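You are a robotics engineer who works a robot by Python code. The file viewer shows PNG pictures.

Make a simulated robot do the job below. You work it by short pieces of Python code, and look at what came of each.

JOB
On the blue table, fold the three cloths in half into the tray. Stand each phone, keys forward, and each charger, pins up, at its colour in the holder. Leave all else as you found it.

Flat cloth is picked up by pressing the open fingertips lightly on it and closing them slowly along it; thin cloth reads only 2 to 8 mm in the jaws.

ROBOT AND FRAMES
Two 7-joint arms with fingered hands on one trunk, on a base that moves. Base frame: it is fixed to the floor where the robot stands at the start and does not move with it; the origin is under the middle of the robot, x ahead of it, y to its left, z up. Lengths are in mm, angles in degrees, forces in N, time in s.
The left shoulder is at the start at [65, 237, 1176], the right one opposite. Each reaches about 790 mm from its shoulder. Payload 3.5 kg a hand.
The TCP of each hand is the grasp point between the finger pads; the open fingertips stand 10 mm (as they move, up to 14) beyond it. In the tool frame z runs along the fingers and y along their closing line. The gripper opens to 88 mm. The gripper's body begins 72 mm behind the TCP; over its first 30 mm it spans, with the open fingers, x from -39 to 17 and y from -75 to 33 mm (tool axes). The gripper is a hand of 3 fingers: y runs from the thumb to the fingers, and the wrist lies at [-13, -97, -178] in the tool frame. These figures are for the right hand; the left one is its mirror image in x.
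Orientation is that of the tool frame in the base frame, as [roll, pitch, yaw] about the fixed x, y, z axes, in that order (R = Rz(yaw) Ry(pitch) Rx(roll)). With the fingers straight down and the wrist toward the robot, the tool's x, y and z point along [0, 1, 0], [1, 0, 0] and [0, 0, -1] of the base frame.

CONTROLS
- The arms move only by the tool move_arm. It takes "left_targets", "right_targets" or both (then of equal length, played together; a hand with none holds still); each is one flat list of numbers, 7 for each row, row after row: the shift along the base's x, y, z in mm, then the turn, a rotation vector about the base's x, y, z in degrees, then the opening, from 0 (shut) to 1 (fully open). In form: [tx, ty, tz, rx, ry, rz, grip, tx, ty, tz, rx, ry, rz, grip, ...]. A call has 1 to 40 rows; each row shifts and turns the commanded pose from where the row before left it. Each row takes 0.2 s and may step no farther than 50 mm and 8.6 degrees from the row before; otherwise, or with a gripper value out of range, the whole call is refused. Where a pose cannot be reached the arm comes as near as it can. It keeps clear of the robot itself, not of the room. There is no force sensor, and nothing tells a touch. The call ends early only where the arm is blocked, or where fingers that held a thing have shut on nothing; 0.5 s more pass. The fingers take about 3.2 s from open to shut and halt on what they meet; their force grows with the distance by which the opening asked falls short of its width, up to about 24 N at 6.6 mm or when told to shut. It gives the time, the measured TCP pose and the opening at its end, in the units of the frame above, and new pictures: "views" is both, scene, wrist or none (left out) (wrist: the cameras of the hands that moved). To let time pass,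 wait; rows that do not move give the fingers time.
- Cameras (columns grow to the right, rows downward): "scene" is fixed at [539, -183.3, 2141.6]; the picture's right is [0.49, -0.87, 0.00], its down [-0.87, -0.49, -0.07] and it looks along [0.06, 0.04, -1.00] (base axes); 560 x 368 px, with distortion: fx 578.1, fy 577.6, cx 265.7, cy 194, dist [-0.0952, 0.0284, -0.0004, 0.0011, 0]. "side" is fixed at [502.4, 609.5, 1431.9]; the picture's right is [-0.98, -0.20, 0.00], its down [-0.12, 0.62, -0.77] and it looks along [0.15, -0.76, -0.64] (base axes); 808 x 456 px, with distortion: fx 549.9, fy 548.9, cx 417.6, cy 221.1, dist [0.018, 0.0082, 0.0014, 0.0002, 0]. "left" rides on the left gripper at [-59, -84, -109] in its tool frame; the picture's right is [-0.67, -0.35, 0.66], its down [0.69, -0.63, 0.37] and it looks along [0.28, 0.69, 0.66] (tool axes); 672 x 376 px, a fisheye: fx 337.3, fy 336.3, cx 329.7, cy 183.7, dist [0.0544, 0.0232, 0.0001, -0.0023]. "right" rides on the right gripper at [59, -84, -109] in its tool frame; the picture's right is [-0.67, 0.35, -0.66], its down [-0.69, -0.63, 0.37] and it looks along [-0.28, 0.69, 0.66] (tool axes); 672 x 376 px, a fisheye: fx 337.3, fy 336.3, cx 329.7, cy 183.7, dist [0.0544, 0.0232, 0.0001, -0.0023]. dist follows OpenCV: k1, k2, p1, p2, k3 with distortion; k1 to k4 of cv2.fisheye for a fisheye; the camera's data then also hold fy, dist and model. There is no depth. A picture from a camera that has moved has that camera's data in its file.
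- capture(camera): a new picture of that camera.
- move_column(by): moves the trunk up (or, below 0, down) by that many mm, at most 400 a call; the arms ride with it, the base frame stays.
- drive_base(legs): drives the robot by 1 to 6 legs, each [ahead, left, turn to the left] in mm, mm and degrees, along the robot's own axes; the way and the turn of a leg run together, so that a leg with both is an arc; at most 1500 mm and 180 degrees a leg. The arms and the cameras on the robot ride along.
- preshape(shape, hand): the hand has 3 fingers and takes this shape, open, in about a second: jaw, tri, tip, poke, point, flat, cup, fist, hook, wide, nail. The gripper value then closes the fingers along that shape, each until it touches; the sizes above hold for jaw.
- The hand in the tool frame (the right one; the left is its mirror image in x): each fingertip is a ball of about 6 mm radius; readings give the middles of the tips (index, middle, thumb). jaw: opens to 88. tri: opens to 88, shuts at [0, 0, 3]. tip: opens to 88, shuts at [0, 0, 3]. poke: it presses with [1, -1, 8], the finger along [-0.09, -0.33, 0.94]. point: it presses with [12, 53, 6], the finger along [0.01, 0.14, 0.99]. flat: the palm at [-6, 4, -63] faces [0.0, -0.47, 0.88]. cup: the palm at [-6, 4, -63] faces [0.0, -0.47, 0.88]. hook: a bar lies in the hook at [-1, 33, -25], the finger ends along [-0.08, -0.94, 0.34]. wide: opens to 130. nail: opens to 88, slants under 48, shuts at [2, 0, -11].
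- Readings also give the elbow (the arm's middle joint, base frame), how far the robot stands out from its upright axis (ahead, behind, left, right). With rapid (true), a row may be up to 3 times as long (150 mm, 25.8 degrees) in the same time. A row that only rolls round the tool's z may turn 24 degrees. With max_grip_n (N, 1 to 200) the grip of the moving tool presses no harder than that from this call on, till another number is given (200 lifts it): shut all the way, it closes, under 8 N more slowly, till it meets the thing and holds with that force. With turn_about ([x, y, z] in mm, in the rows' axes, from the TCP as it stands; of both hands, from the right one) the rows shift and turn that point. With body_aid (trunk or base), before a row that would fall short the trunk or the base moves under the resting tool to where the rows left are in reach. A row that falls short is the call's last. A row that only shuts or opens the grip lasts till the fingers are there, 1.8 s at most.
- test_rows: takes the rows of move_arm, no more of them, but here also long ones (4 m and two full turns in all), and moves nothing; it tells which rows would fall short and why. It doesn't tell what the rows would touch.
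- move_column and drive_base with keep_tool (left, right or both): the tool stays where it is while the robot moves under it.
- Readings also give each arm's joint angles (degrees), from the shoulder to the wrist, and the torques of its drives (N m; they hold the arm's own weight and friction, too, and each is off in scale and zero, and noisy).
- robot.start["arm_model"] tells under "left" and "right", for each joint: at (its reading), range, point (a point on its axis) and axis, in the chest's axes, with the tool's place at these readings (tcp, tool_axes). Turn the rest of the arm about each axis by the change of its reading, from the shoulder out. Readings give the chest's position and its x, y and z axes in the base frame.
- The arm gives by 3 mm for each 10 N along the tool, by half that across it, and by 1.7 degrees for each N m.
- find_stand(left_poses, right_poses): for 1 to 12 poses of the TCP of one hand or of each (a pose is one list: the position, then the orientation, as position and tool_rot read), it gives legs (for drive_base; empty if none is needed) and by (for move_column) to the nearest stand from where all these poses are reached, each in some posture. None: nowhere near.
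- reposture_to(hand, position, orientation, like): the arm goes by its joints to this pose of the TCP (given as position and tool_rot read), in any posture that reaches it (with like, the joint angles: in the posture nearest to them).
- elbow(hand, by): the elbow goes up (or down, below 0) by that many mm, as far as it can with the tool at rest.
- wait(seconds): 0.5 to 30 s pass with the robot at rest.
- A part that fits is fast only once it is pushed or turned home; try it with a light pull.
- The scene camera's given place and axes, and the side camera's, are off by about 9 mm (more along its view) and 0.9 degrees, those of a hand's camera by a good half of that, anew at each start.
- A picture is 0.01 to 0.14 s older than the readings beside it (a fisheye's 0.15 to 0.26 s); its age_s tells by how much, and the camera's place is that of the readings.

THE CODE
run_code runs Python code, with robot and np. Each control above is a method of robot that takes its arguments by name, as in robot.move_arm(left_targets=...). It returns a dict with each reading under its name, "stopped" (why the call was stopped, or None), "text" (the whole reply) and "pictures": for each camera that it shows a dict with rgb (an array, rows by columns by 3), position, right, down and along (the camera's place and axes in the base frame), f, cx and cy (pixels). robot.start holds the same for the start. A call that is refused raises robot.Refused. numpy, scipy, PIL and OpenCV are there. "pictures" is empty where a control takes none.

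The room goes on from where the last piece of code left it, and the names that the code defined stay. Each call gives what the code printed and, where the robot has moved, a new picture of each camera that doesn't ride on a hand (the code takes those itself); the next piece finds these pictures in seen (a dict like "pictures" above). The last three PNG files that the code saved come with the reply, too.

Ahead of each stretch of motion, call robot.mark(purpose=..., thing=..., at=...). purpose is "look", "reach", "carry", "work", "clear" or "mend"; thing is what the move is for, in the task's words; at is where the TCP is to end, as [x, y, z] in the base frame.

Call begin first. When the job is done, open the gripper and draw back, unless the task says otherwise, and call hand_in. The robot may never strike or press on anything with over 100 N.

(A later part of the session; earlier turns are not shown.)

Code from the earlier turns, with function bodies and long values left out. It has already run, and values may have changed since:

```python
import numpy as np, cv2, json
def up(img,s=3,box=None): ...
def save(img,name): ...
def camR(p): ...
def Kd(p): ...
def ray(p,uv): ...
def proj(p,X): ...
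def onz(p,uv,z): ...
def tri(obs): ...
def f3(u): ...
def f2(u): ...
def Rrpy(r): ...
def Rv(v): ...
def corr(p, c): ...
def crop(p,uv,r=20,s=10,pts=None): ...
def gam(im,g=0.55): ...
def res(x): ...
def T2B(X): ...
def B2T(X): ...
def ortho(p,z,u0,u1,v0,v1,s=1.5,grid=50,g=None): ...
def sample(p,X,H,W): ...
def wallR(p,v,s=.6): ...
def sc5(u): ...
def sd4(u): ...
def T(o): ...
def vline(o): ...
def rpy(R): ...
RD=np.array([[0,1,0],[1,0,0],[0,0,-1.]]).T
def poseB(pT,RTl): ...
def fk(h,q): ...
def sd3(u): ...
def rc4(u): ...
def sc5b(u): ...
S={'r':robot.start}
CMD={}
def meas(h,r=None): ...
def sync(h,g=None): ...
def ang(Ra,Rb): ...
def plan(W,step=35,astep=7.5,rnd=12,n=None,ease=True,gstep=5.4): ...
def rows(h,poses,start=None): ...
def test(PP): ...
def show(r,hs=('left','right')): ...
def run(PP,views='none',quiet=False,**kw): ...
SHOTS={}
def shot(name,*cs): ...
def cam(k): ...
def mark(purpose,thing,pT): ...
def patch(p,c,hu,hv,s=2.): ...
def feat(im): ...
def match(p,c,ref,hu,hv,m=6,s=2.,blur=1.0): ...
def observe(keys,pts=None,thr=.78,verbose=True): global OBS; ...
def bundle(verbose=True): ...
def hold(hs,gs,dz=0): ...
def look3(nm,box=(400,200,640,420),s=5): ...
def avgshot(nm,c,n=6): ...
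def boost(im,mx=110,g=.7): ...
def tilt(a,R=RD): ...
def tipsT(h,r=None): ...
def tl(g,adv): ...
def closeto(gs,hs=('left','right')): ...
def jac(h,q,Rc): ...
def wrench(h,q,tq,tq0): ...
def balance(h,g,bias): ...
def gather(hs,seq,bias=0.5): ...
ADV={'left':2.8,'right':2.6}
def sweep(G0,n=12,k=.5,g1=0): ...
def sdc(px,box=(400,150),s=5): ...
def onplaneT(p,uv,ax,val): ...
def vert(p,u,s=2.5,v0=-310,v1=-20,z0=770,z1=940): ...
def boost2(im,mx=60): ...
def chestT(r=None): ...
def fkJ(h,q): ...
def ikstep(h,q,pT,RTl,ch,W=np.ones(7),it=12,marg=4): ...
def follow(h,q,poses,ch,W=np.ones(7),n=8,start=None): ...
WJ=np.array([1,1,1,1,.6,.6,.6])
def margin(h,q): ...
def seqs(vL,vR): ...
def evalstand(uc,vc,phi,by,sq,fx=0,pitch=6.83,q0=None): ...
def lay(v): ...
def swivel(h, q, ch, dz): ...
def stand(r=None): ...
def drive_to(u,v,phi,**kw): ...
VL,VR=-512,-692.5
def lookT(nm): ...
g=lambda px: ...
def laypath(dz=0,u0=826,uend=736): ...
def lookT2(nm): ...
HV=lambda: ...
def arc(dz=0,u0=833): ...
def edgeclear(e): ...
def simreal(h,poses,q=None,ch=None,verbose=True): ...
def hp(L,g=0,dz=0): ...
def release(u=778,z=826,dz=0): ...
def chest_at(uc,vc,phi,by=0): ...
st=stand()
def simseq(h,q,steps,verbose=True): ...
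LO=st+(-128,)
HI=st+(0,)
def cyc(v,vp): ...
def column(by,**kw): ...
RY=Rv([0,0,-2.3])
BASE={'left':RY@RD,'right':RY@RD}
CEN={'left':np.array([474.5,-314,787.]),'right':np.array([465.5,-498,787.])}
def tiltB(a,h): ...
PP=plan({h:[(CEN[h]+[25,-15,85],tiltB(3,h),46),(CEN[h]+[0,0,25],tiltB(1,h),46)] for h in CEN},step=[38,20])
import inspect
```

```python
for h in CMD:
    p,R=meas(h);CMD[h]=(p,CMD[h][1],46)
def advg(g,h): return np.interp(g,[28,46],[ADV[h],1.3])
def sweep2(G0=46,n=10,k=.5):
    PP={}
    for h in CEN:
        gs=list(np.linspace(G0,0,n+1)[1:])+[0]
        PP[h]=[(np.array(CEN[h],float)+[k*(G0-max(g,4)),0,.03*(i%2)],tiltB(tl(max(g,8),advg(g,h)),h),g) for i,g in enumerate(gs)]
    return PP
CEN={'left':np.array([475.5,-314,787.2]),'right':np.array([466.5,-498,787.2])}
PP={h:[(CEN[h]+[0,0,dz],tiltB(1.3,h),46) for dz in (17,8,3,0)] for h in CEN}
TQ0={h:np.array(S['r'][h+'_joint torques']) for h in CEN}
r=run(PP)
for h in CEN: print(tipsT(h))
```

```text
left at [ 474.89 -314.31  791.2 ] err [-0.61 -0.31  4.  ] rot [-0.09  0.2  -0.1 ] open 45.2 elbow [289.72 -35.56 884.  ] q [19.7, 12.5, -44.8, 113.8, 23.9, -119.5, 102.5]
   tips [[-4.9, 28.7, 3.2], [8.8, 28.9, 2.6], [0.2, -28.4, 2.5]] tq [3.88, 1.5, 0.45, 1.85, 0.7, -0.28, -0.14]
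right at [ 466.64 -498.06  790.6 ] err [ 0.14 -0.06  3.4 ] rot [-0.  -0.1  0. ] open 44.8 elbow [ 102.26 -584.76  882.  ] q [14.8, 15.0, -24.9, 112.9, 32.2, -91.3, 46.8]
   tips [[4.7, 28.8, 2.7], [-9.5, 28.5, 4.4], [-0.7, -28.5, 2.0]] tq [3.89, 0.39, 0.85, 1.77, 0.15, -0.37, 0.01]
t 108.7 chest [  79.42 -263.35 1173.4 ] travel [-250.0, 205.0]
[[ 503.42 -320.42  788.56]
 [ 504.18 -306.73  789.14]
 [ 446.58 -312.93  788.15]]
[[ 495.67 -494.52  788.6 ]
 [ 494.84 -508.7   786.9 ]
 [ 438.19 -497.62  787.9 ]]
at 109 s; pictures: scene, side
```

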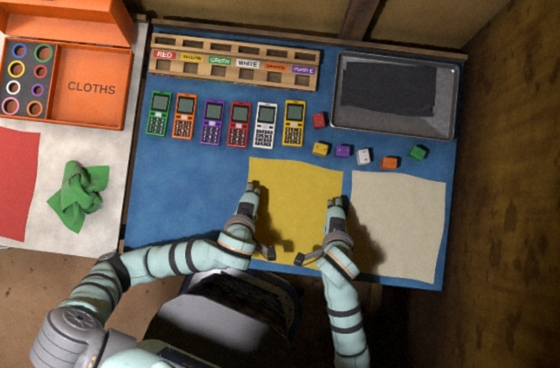

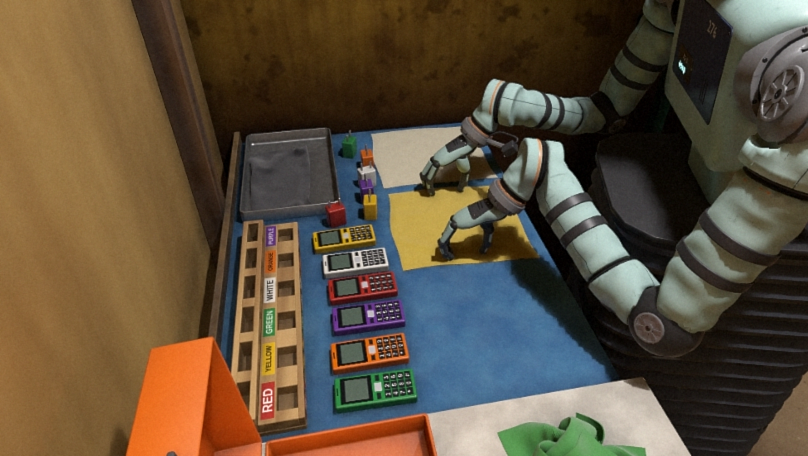

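```python
mark('work','yellow cloth',(CEN['left']+CEN['right'])/2+[21,0,0])
r=run(sweep2())
look3('y1',box=(380,140,560,290),s=7)
```

```text
left at [ 496.21 -313.36  789.5 ] err [-0.29  0.64  2.3 ] rot [ 0.11  0.14 -0.3 ] open 5.2 elbow [304.2  -24.27 889.  ] q [21.7, 16.0, -48.2, 112.1, 16.9, -113.4, 103.9]
   tips [[-5.8, 6.2, 3.6], [9.6, 6.8, 0.5], [-0.9, -1.6, 1.0]] tq [6.58, 1.27, 0.76, 4.36, 0.56, 0.5, 0.11]
right at [ 486.94 -497.99  788.2 ] err [-0.56  0.01  1.  ] rot [ 0.1  -0.03 -0.  ] open 5.0 elbow [ 100.33 -589.37  883.  ] q [14.9, 16.2, -26.5, 110.8, 25.7, -80.4, 45.1]
   tips [[6.7, 6.7, 1.8], [-9.0, 4.4, 0.0], [0.2, 5.6, -2.9]] tq [5.74, -0.07, 1.11, 5.32, 0.15, 0.37, 0.09]
t 111.6 chest [  80.55 -263.5  1173.2 ] travel [-250.0, 205.0]
at 112 s; pictures: scene, side, a.png, c.png
```

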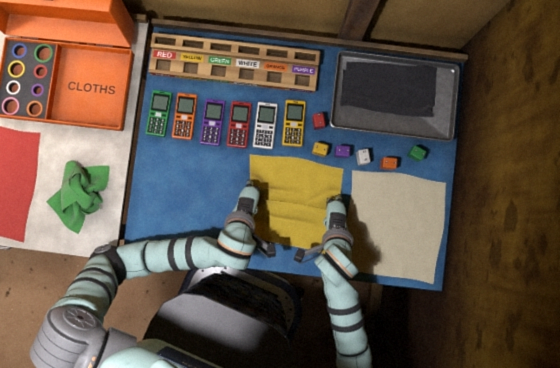

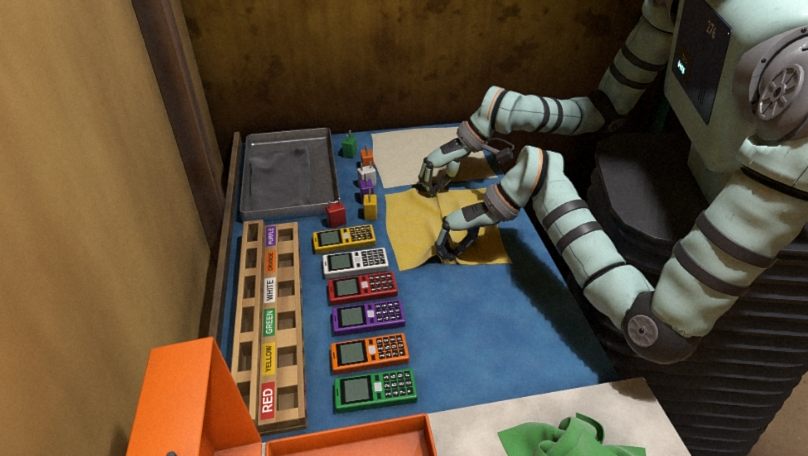

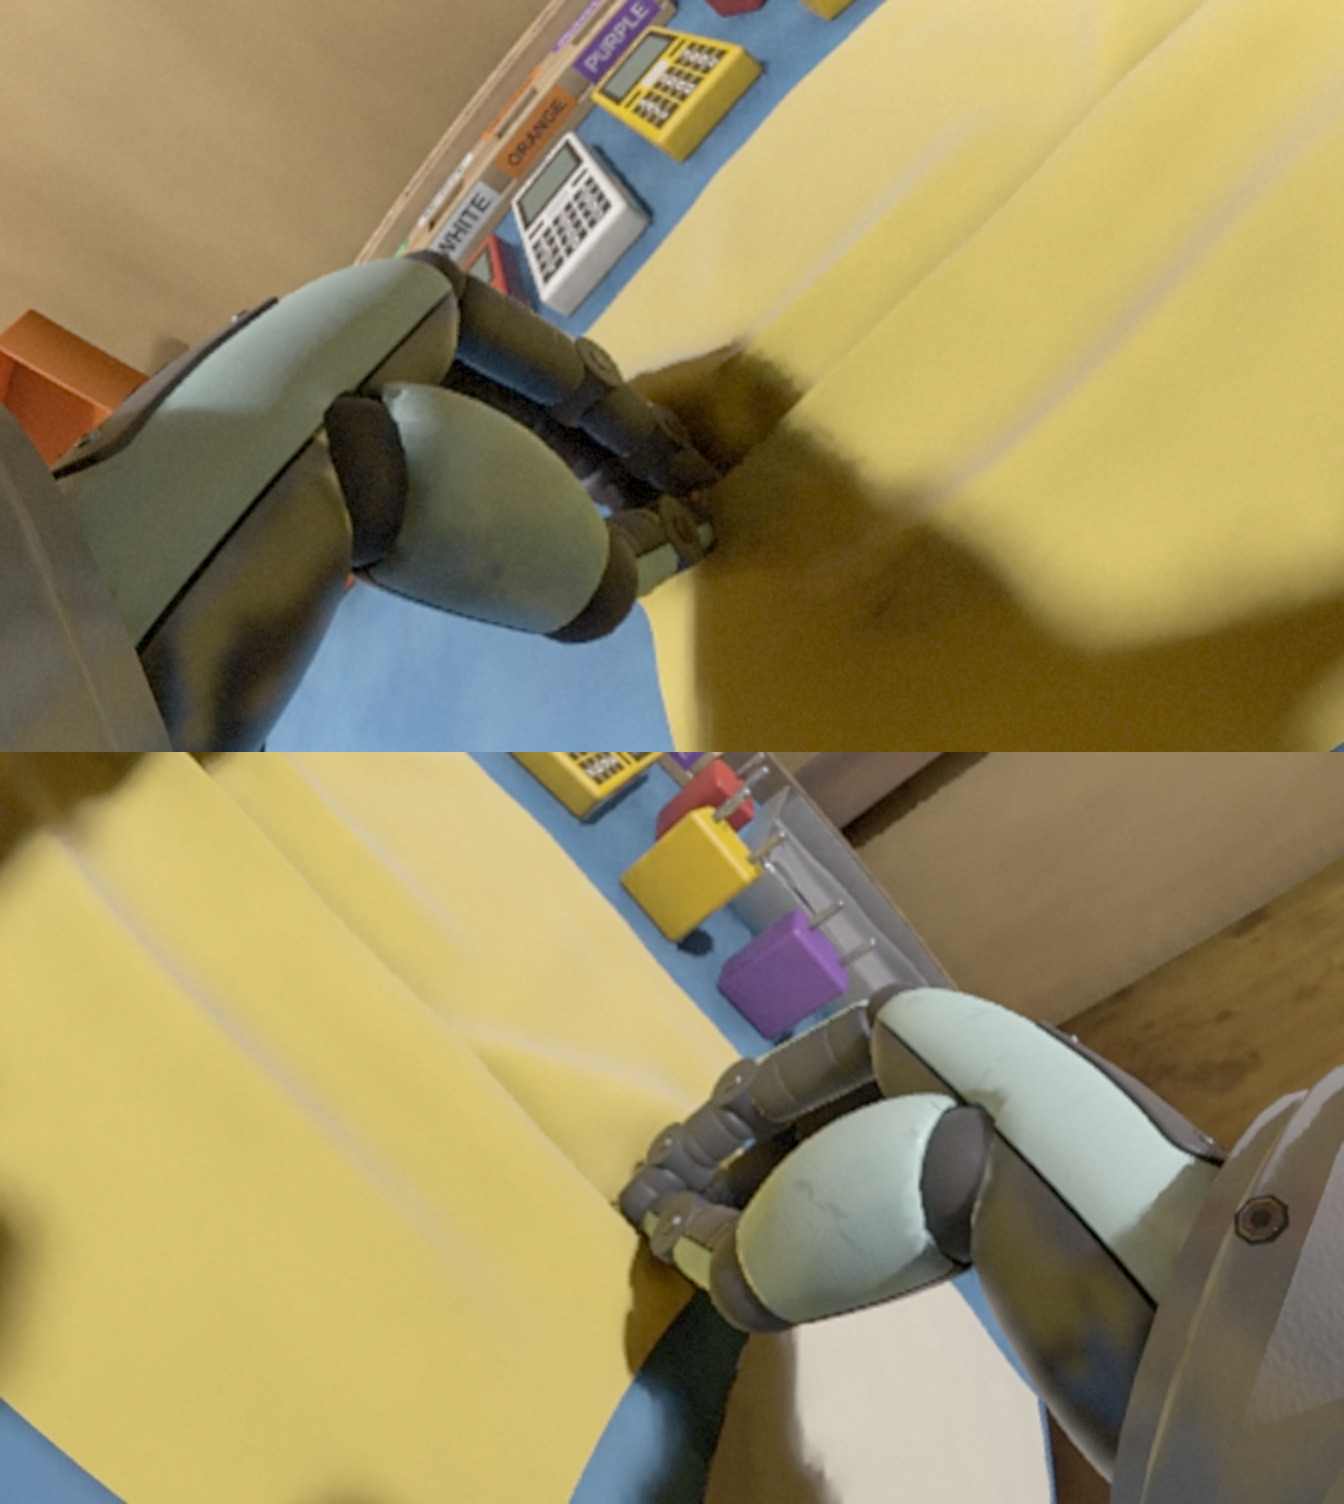

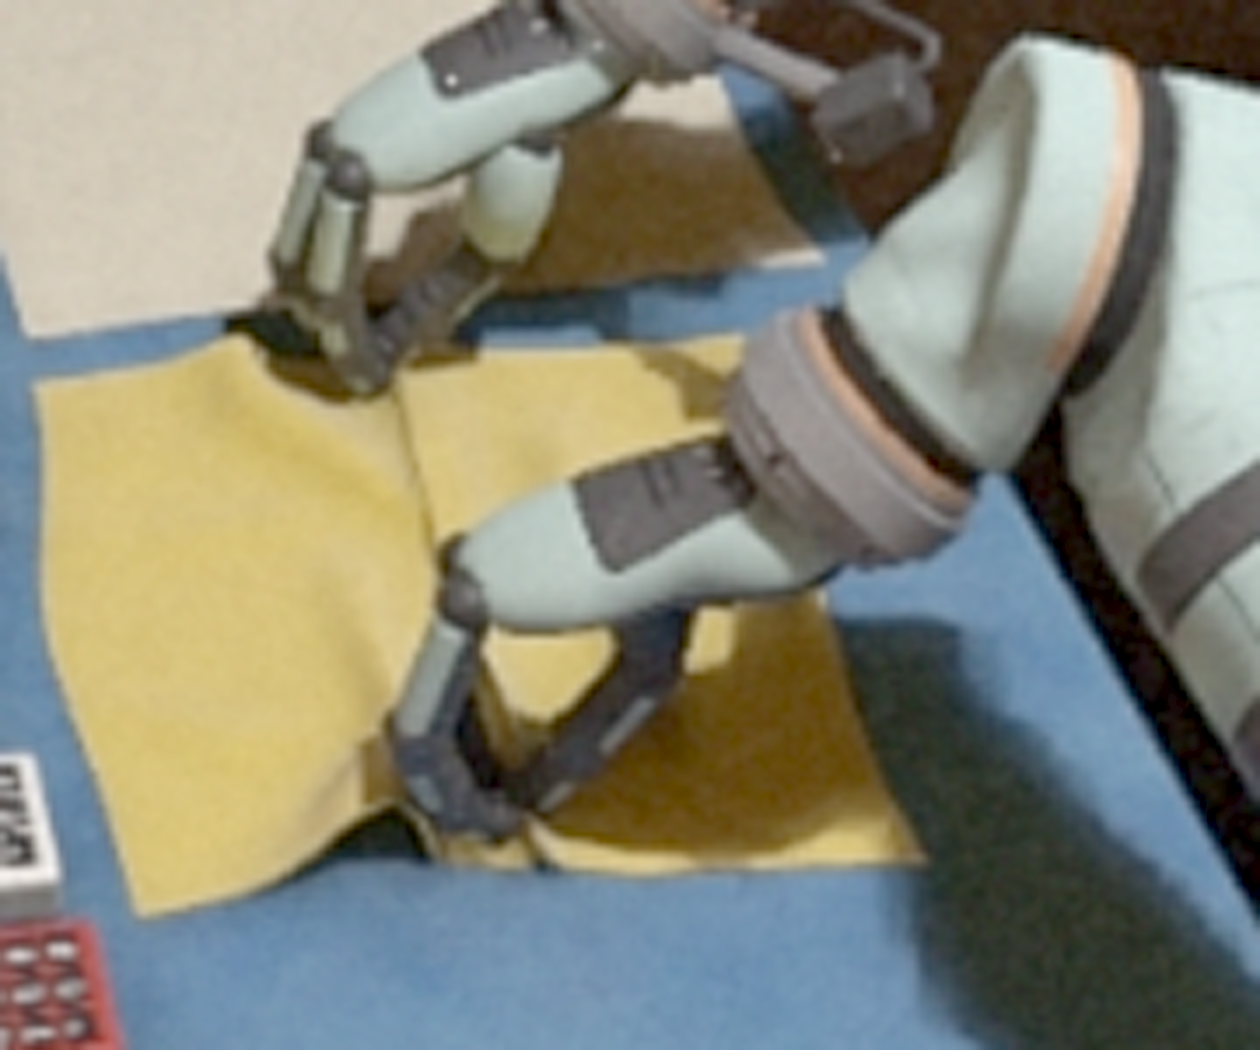

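```python
save(gam(ortho(cam('y1_scene'),781,330,630,-560,-250,3,20),.7),'b.png')
mark('carry','yellow cloth',(510,-406,905))
P0={h:CMD[h][0].copy() for h in CMD}
PP={h:[(P0[h]+[du,0,dz],tiltB(a,h),0) for du,dz,a in [(0,5,7.5),(0,13,7.5),(0,24,8),(-2,40,8),(-4,60,9),(-6,82,10),(-7,102,11),(-7,116,12),(-7,122,12)]] for h in CMD}
r=run(PP)
look3('y2',box=(360,100,560,290),s=6)
```

```text
clock: 113.0
left_position: [578.2, -98.0, 811.9]
left_tool_rot: [172.1, -0.1, 110.2]
left_opening: 3.6
left_shape: jaw
left_fingertips: [[-5.8, 6.2, 3.6], [9.4, 6.5, 1.0], [1.3, -0.1, 0.4]]
left_joint angles: [21.9, 14.6, -46.3, 115.5, 19.3, -118.4, 103.1]
left_joint torques: [8.03, -0.48, 2.36, 5.88, -0.42, 0.0, 0.15]
left_elbow: [291.0, 88.1, 889.0]
right_position: [641.4, -271.4, 812.7]
right_tool_rot: [172.1, -0.3, 110.4]
right_opening: 0.0
right_shape: jaw
right_fingertips: [[5.7, 4.6, 4.9], [-8.8, 0.2, 3.2], [0.4, 0.5, 1.2]]
right_joint angles: [15.6, 15.4, -24.9, 114.5, 28.5, -85.8, 45.9]
right_joint torques: [6.72, -0.32, 1.81, 5.34, -0.07, 0.33, 0.1]
right_elbow: [324.0, -502.0, 884.0]
left joints allow a turn about the tool's z of: [340.0, -30.0]
right joints allow a turn about the tool's z of: [40.0, -290.0]
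trunk travel left (down, up): [-249.0, 205.0]
robot x, y, heading: [170.3, -216.3, 5.8]
stands out: [500.0, 260.0, 360.0, 370.0]
chest position: [176.9, -212.0, 1173.2]
chest axes: [[0.9884, 0.1004, -0.1143], [-0.101, 0.9949, 0.0002], [0.1137, 0.0113, 0.9935]]
stopped in row 4 (right hand): the held thing left the tool; the commanded pose is now the measured one
STOPPED stopped in row 4 (right hand): the held thing left the tool; the commanded pose is now the measured one
left at [ 495.59 -313.54  811.9 ] err [  6.09   0.46 -97.3 ] rot [ 0.27  4.09 -0.2 ] open 3.6 elbow [302.46 -31.02 889.  ] q [21.9, 14.6, -46.3, 115.5, 19.3, -118.4, 103.1]
   tips [[-5.8, 6.2, 3.6], [9.4, 6.5, 1.0], [1.3, -0.1, 0.4]] tq [8.03, -0.48, 2.36, 5.88, -0.42, 0.0, 0.15]
right at [ 486.98 -497.9   812.7 ] err [  6.48   0.1  -96.5 ] rot [0.46 4.08 0.01] open 0.0 elbow [ 105.18 -588.15  884.  ] q [15.6, 15.4, -24.9, 114.5, 28.5, -85.8, 45.9]
   tips [[5.7, 4.6, 4.9], [-8.8, 0.2, 3.2], [0.4, 0.5, 1.2]] tq [6.72, -0.32, 1.81, 5.34, -0.07, 0.33, 0.1]
t 113.0 chest [  81.38 -263.84 1173.2 ] travel [-249.0, 205.0]
at 113 s; pictures: scene, side, b.png, a.png, c.png
```

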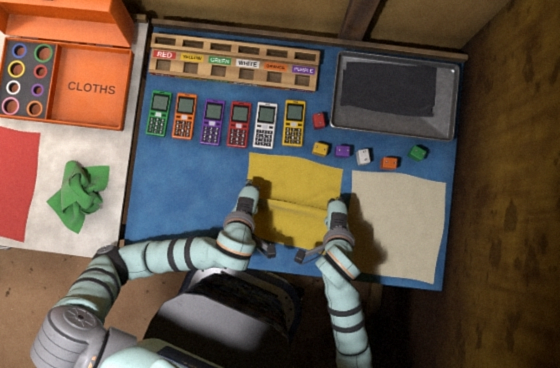

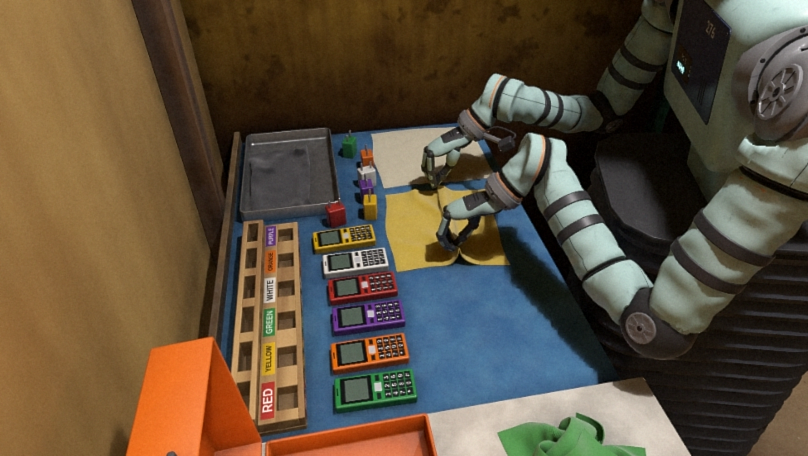

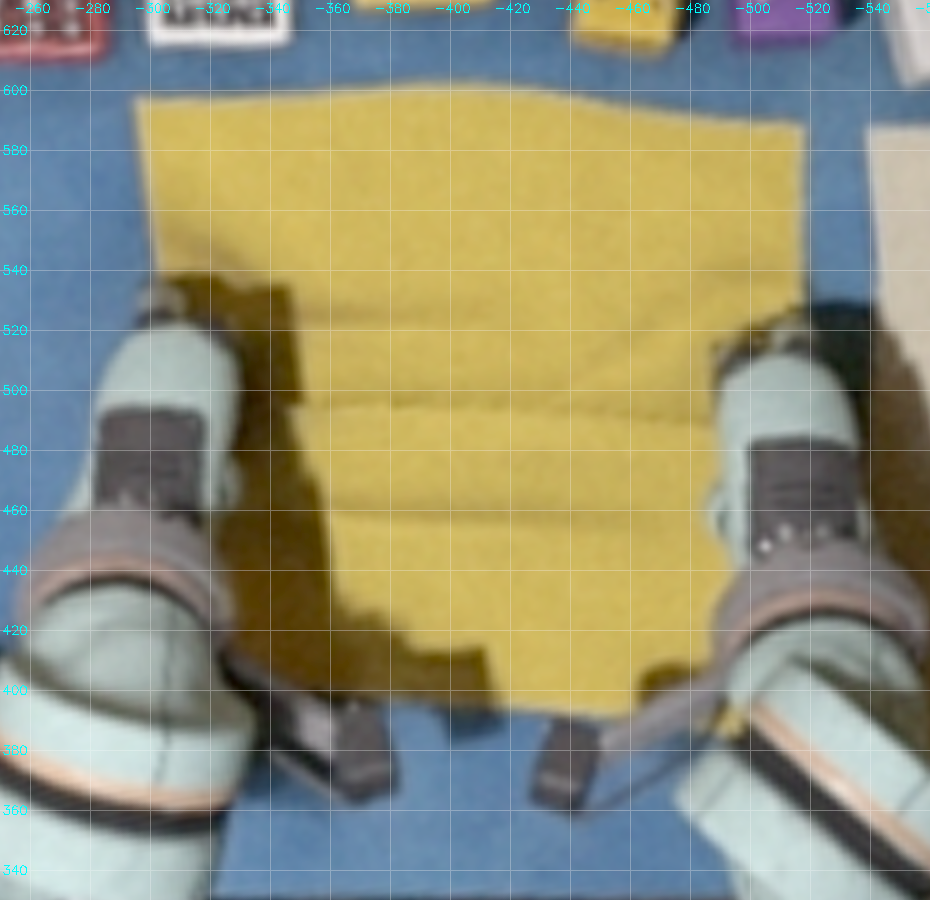

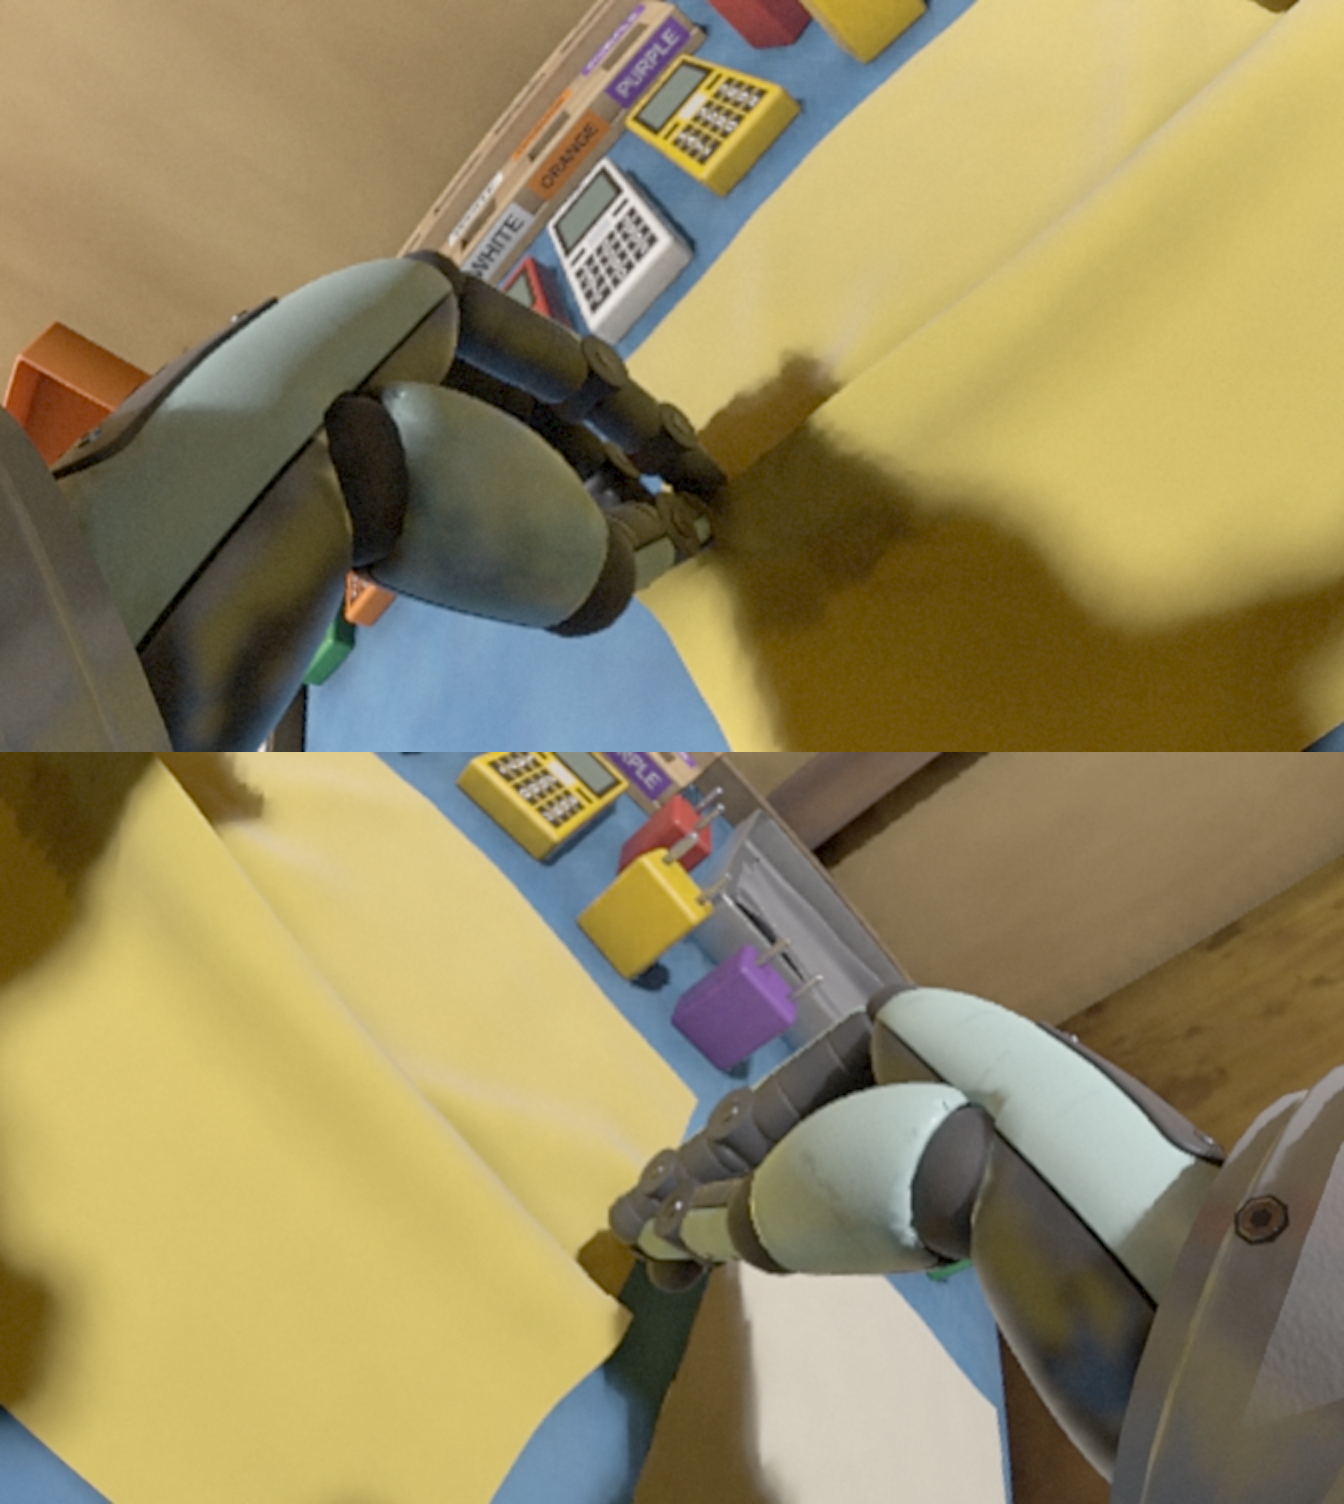

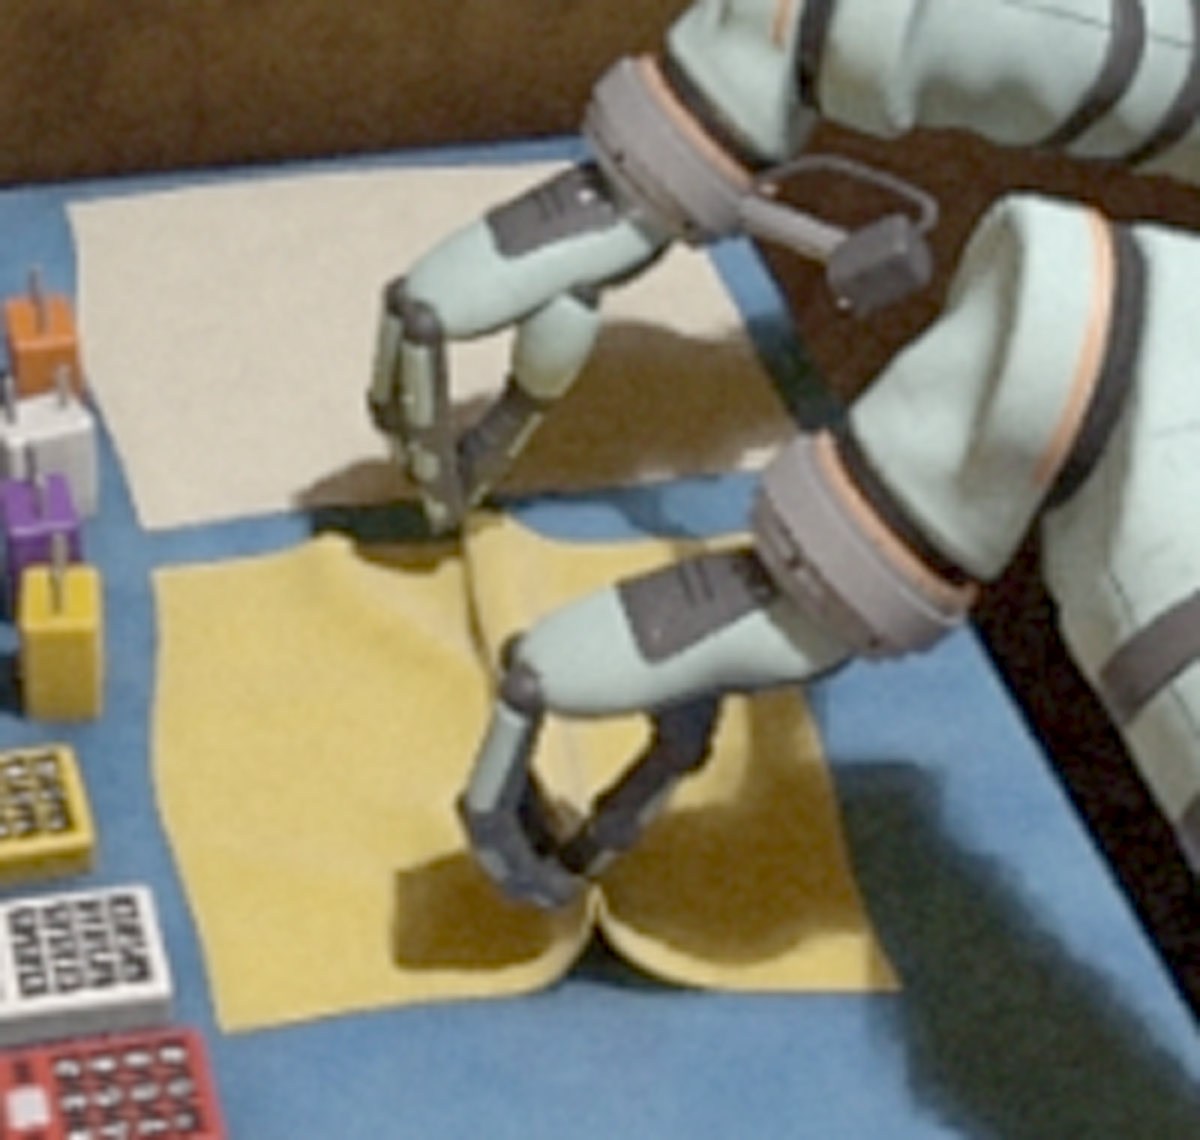

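```python
for h in CMD: sync(h,0)
sd=cam('y2_side');rt=cam('y2_right');lf=cam('y2_left');sc=cam('y2_scene')
def sx(px): return sdc(px,(360,100),6)
for nm,px in dict(FL=(222,1031),NL=(899,990),FR=(153,574)).items(): print(nm,onplaneT(sd,sx(px),2,781.6))
print('left edge profile')
for px in [(222,1031),(400,1002),(520,993),(560,975),(585,935),(596,900),(606,935),(640,965),(720,988),(899,990)]: print(onplaneT(sd,sx(px),1,-297))
print('right ridge tip',T([(rt,f2((632,1315-752))),(sd,sx((467,520)))]))
save(gam(up(SHOTS['y2_side']['rgb'],12,(375,165,485,275)),.9),'a.png')
save(gam(up(SHOTS['y2_right']['rgb'],5,(180,150,420,376)),.9),'b.png')
save(gam(ortho(sc,781,330,630,-560,-250,3,20),.9),'c.png')
```

```text
FL [ 601.34 -295.48  781.6 ]
NL [ 409.51 -275.09  781.6 ]
FR [ 587.89 -514.29  781.6 ]
left edge profile
[ 601.12 -297.    780.11]
[ 549.99 -297.    781.99]
[ 514.96 -297.    779.13]
[ 503.42 -297.    784.09]
[ 496.78 -297.    798.37]
[ 494.22 -297.    811.2 ]
[ 490.6  -297.    797.28]
[ 479.85 -297.    783.78]
[ 455.09 -297.    770.28]
[ 399.64 -297.    759.47]
right ridge tip (array([ 482.2 , -511.52,  791.76]), [array([-1.1,  0.2]), array([-0.1, -0.2])])
at 113 s; pictures: a.png, b.png, c.png
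```

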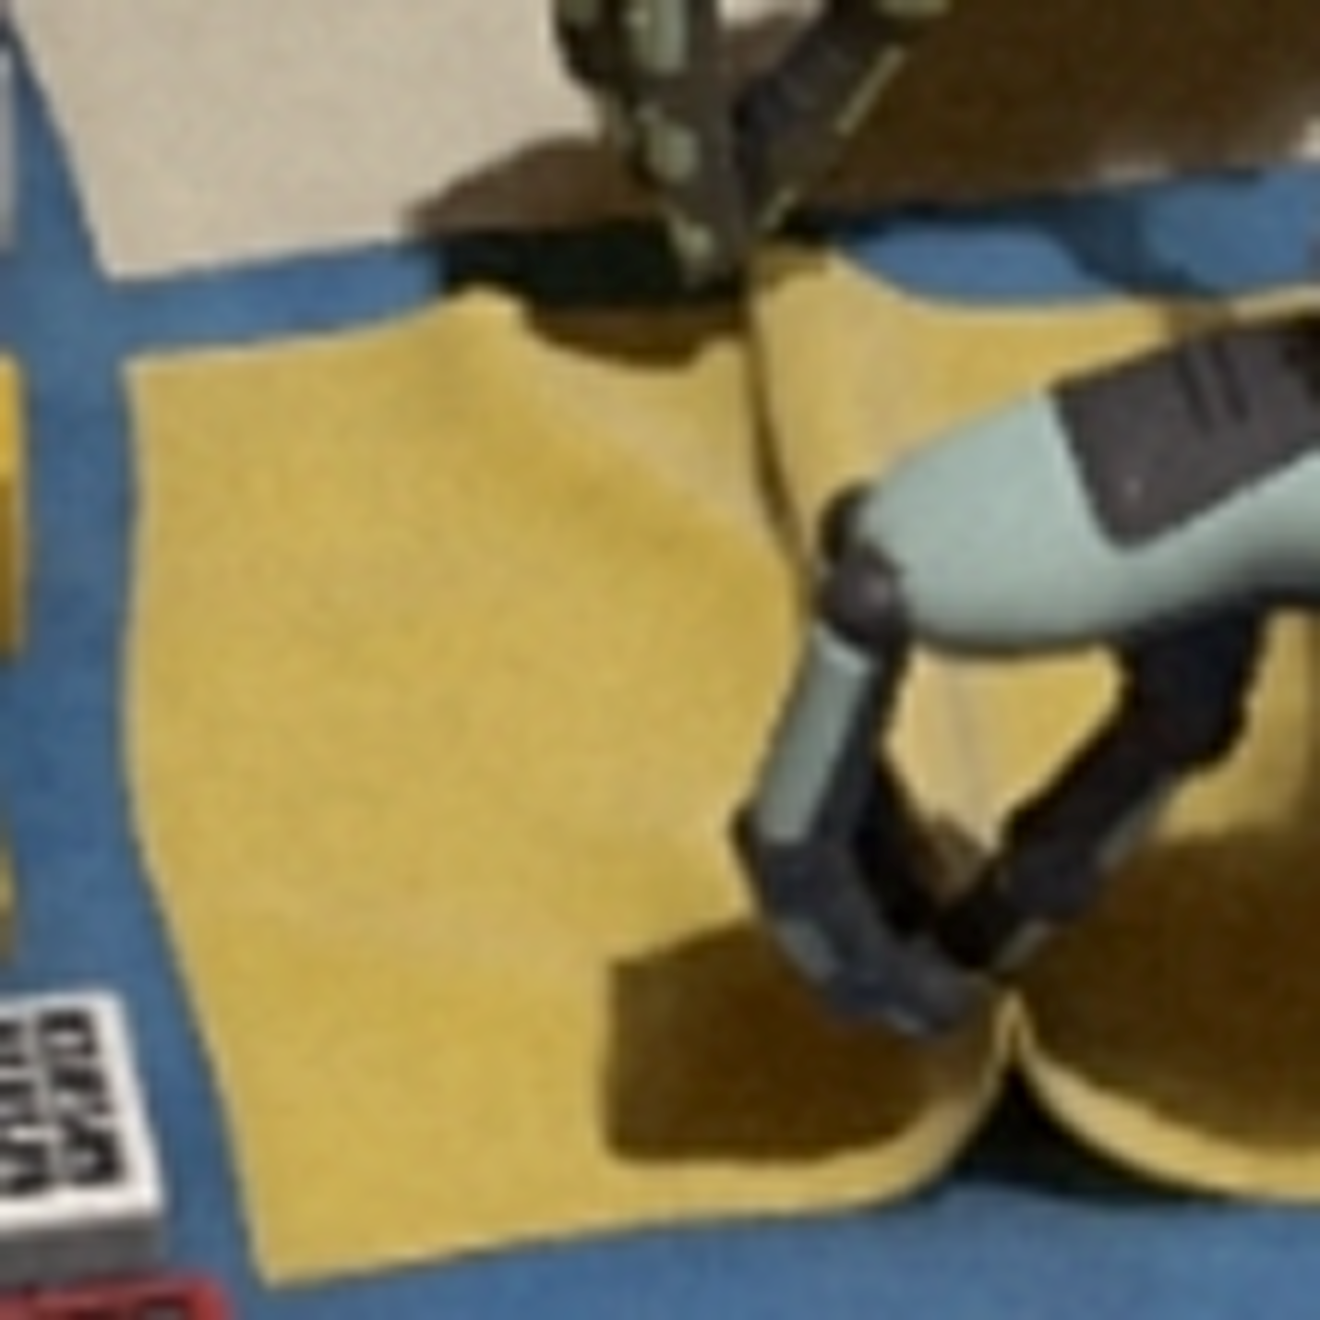

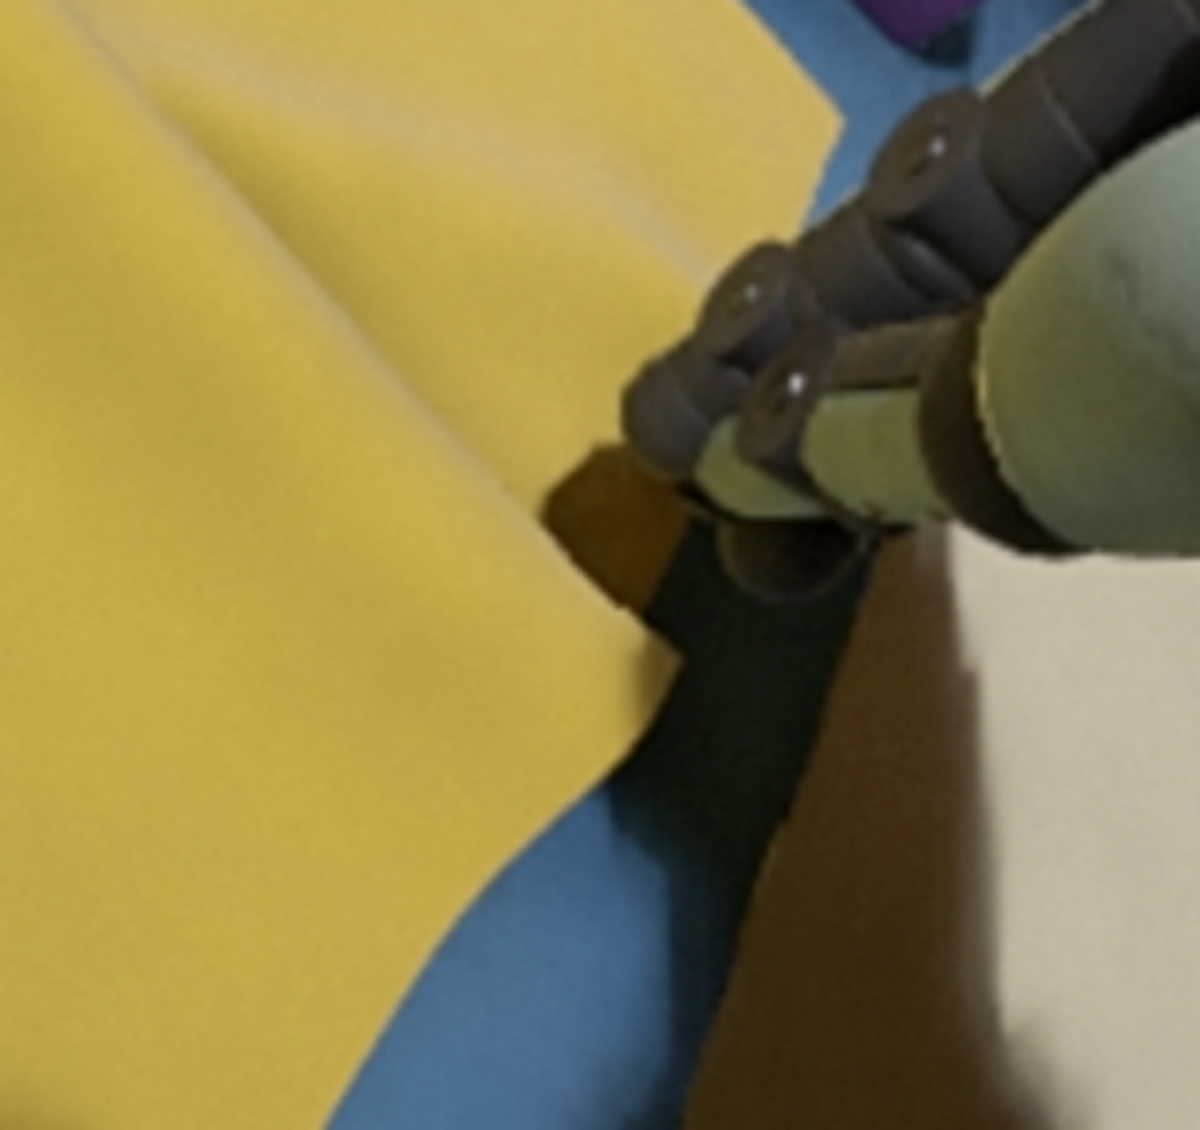

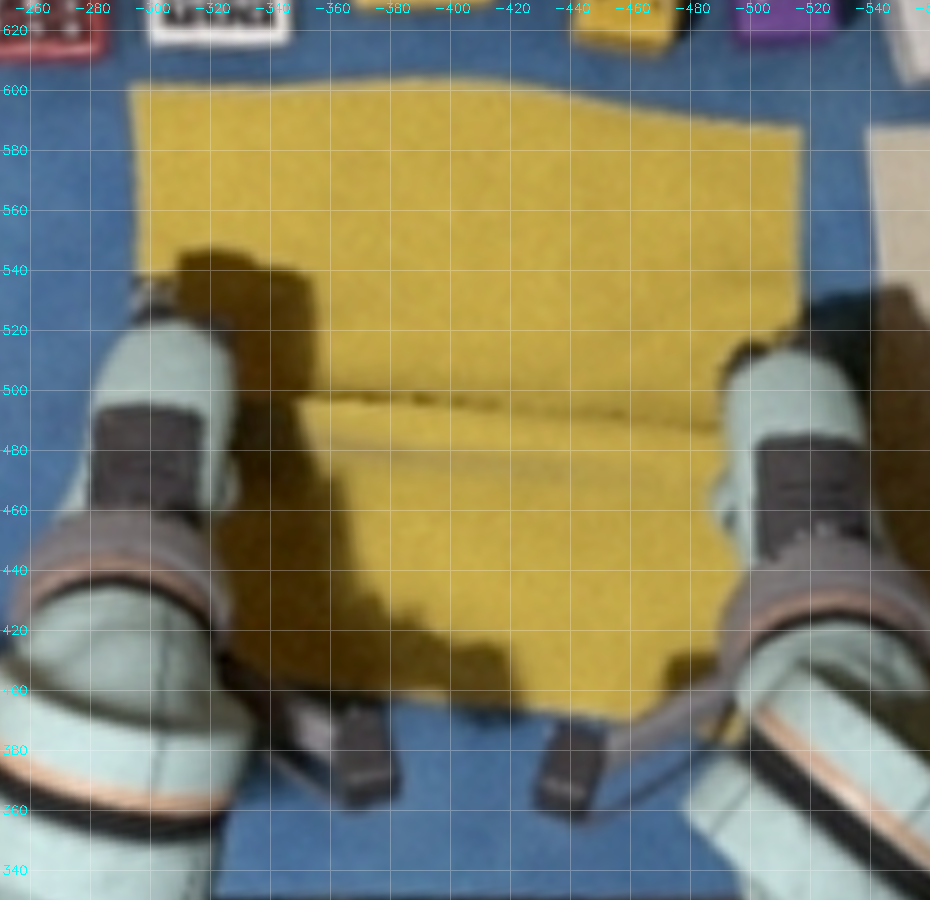

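```python
def rx(px): return sdc(px,(180,150),5)
for px in [(325,1128),(385,1020),(450,925),(530,845),(600,785),(650,725),(683,657),(648,622),(650,608),(695,520),(805,225),(845,120)]:
    print(px,[onplaneT(rt,rx(px),1,v)[[0,2]] for v in (-512,-516,-520)],onplaneT(rt,rx(px),2,781.6))
print('side')
def s12(px): return sdc(px,(375,165),12)
for px in [(125,365),(380,330),(480,287),(520,310),(750,250),(790,240),(835,252),(900,300),(1000,315),(1150,310)]:
    print(px,[onplaneT(sd,s12(px),1,v)[[0,2]] for v in (-512,-516,-520)],onplaneT(sd,s12(px),2,781.6))
for h in CMD: print(tipsT(h))
```

```text
(325, 1128) [array([434.85, 759.14]), array([437.21, 751.3 ]), array([439.57, 743.45])] [ 428.1  -500.55  781.6 ]
(385, 1020) [array([446.52, 762.32]), array([449.49, 754.64]), array([452.46, 746.96])] [ 439.08 -501.96  781.6 ]
(450, 925) [array([456.67, 767.62]), array([460.16, 760.22]), array([463.66, 752.81])] [ 450.07 -504.45  781.6 ]
(530, 845) [array([464.23, 776.9 ]), array([468.12, 769.97]), array([472.01, 763.05])] [ 461.59 -509.28  781.6 ]
(600, 785) [array([469.23, 785.45]), array([473.38, 778.97]), array([477.53, 772.5 ])] [ 471.7  -514.38  781.6 ]
(650, 725) [array([474.93, 790.44]), array([479.37, 784.23]), array([483.82, 778.01])] [ 481.25 -517.69  781.6 ]
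(683, 657) [array([482.65, 792.19]), array([487.5 , 786.07]), array([492.35, 779.94])] [ 491.04 -518.92  781.6 ]
(648, 622) [array([490.13, 783.77]), array([495.37, 777.21]), array([500.61, 770.64])] [ 491.86 -513.32  781.6 ]
(650, 608) [array([492.23, 783.21]), array([497.58, 776.62]), array([502.93, 770.02])] [ 493.54 -512.98  781.6 ]
(695, 520) [array([503.59, 785.95]), array([509.52, 779.5 ]), array([515.46, 773.05])] [ 507.59 -514.7   781.6 ]
(805, 225) [array([553.67, 787.97]), array([562.22, 781.62]), array([570.76, 775.27])] [ 562.24 -516.01  781.6 ]
(845, 120) [array([576.27, 789.18]), array([585.99, 782.9 ]), array([595.72, 776.61])] [ 588.   -516.83  781.6 ]
side
(125, 365) [array([588.41, 784.04]), array([587.91, 781.1 ]), array([587.41, 778.16])] [ 587.99 -515.32  781.6 ]
(380, 330) [array([545.52, 785.26]), array([544.83, 782.33]), array([544.13, 779.39])] [ 544.65 -516.99  781.6 ]
(480, 287) [array([528.57, 791.73]), array([527.8 , 788.83]), array([527.03, 785.93])] [ 525.88 -525.96  781.6 ]
(520, 310) [array([521.78, 786.1 ]), array([520.98, 783.17]), array([520.18, 780.24])] [ 520.55 -518.14  781.6 ]
(750, 250) [array([482.63, 793.07]), array([481.65, 790.17]), array([480.67, 787.27])] [ 478.75 -527.84  781.6 ]
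(790, 240) [array([475.81, 794.19]), array([474.8, 791.3]), array([473.78, 788.41])] [ 471.4  -529.42  781.6 ]
(835, 252) [array([467.97, 790.68]), array([466.92, 787.78]), array([465.87, 784.87])] [ 464.69 -524.5   781.6 ]
(900, 300) [array([456.3 , 779.19]), array([455.2 , 776.23]), array([454.1 , 773.27])] [ 457.2  -508.75  781.6 ]
(1000, 315) [array([438.6 , 773.64]), array([437.42, 770.65]), array([436.24, 767.67])] [ 441.76 -501.33  781.6 ]
(1150, 310) [array([412.07, 771.05]), array([410.77, 768.05]), array([409.46, 765.05])] [ 416.66 -497.91  781.6 ]
[[ 501.97 -319.62  809.18]
 [ 502.57 -304.44  811.82]
 [ 495.61 -312.24  811.49]]
[[ 492.44 -492.39  808.51]
 [ 487.27 -506.7   809.51]
 [ 487.66 -497.52  811.58]]
at 113 s; pictures: none, as the robot has not moved
```

```python
BASE={h:Rv([0,0,-6])@RD for h in CMD}
mark('mend','yellow cloth',(497,-403,788))
pl,pr=CMD['left'][0].copy(),CMD['right'][0].copy()
PP={'left':[(pl+[0,0,-4],tiltB(7,'left')@np.eye(3),8),(pl+[2,0,-5],tiltB(6,'left'),14),(pl+[4,0.5,-4],tiltB(5,'left'),20),(pl+[6,1,-2],tiltB(4,'left'),26),(pl+[7,1,-1],tiltB(4,'left'),28)],
    'right':[(pr+[0,1,-1],tiltB(7,'right'),8),(pr+[0.5,2,-2],tiltB(6,'right'),14),(pr+[1,3,-3],tiltB(5,'right'),20),(pr+[1.5,4,-4],tiltB(4,'right'),26),(pr+[2,5,-5],tiltB(4,'right'),30)]}
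r=run(PP)
shot('y3','scene','side','left','right')
save(gam(up(SHOTS['y3_side']['rgb'],8,(375,160,525,280)),.9),'a.png')
save(gam(np.vstack([up(SHOTS['y3_left']['rgb'],3,(150,100,600,376)),up(SHOTS['y3_right']['rgb'],3,(72,100,522,376))]),.7),'b.png')
save(gam(ortho(cam('y3_scene'),781,330,630,-560,-250,3,20),.9),'c.png')
```

```text
left at [ 502.5  -312.31  810.6 ] err [-0.09  0.23 -0.3 ] rot [-0.21 -0.08  0.  ] open 26.8 elbow [313.27 -25.9  892.  ] q [23.2, 16.0, -43.5, 115.3, 25.7, -116.7, 98.6]
   tips [[-5.4, 20.4, 2.5], [10.1, 20.2, 2.0], [0.3, -20.3, 2.4]] tq [8.77, 0.8, 2.41, 5.92, -0.33, -0.06, 0.15]
right at [ 489.24 -493.53  807.2 ] err [ 0.26 -0.63 -0.5 ] rot [ 0.18 -0.22  0.1 ] open 27.6 elbow [ 119.27 -577.78  883.  ] q [17.6, 13.0, -25.3, 112.2, 28.6, -92.2, 51.1]
   tips [[5.4, 21.3, 4.2], [-10.5, 21.0, 2.9], [-1.2, -22.4, 2.8]] tq [6.93, 0.2, 1.83, 5.57, -0.1, 0.4, 0.07]
t 115.3 chest [  81.74 -263.78 1172.6 ] travel [-249.0, 205.0]
at 115 s; pictures: scene, side, a.png, b.png, c.png
```

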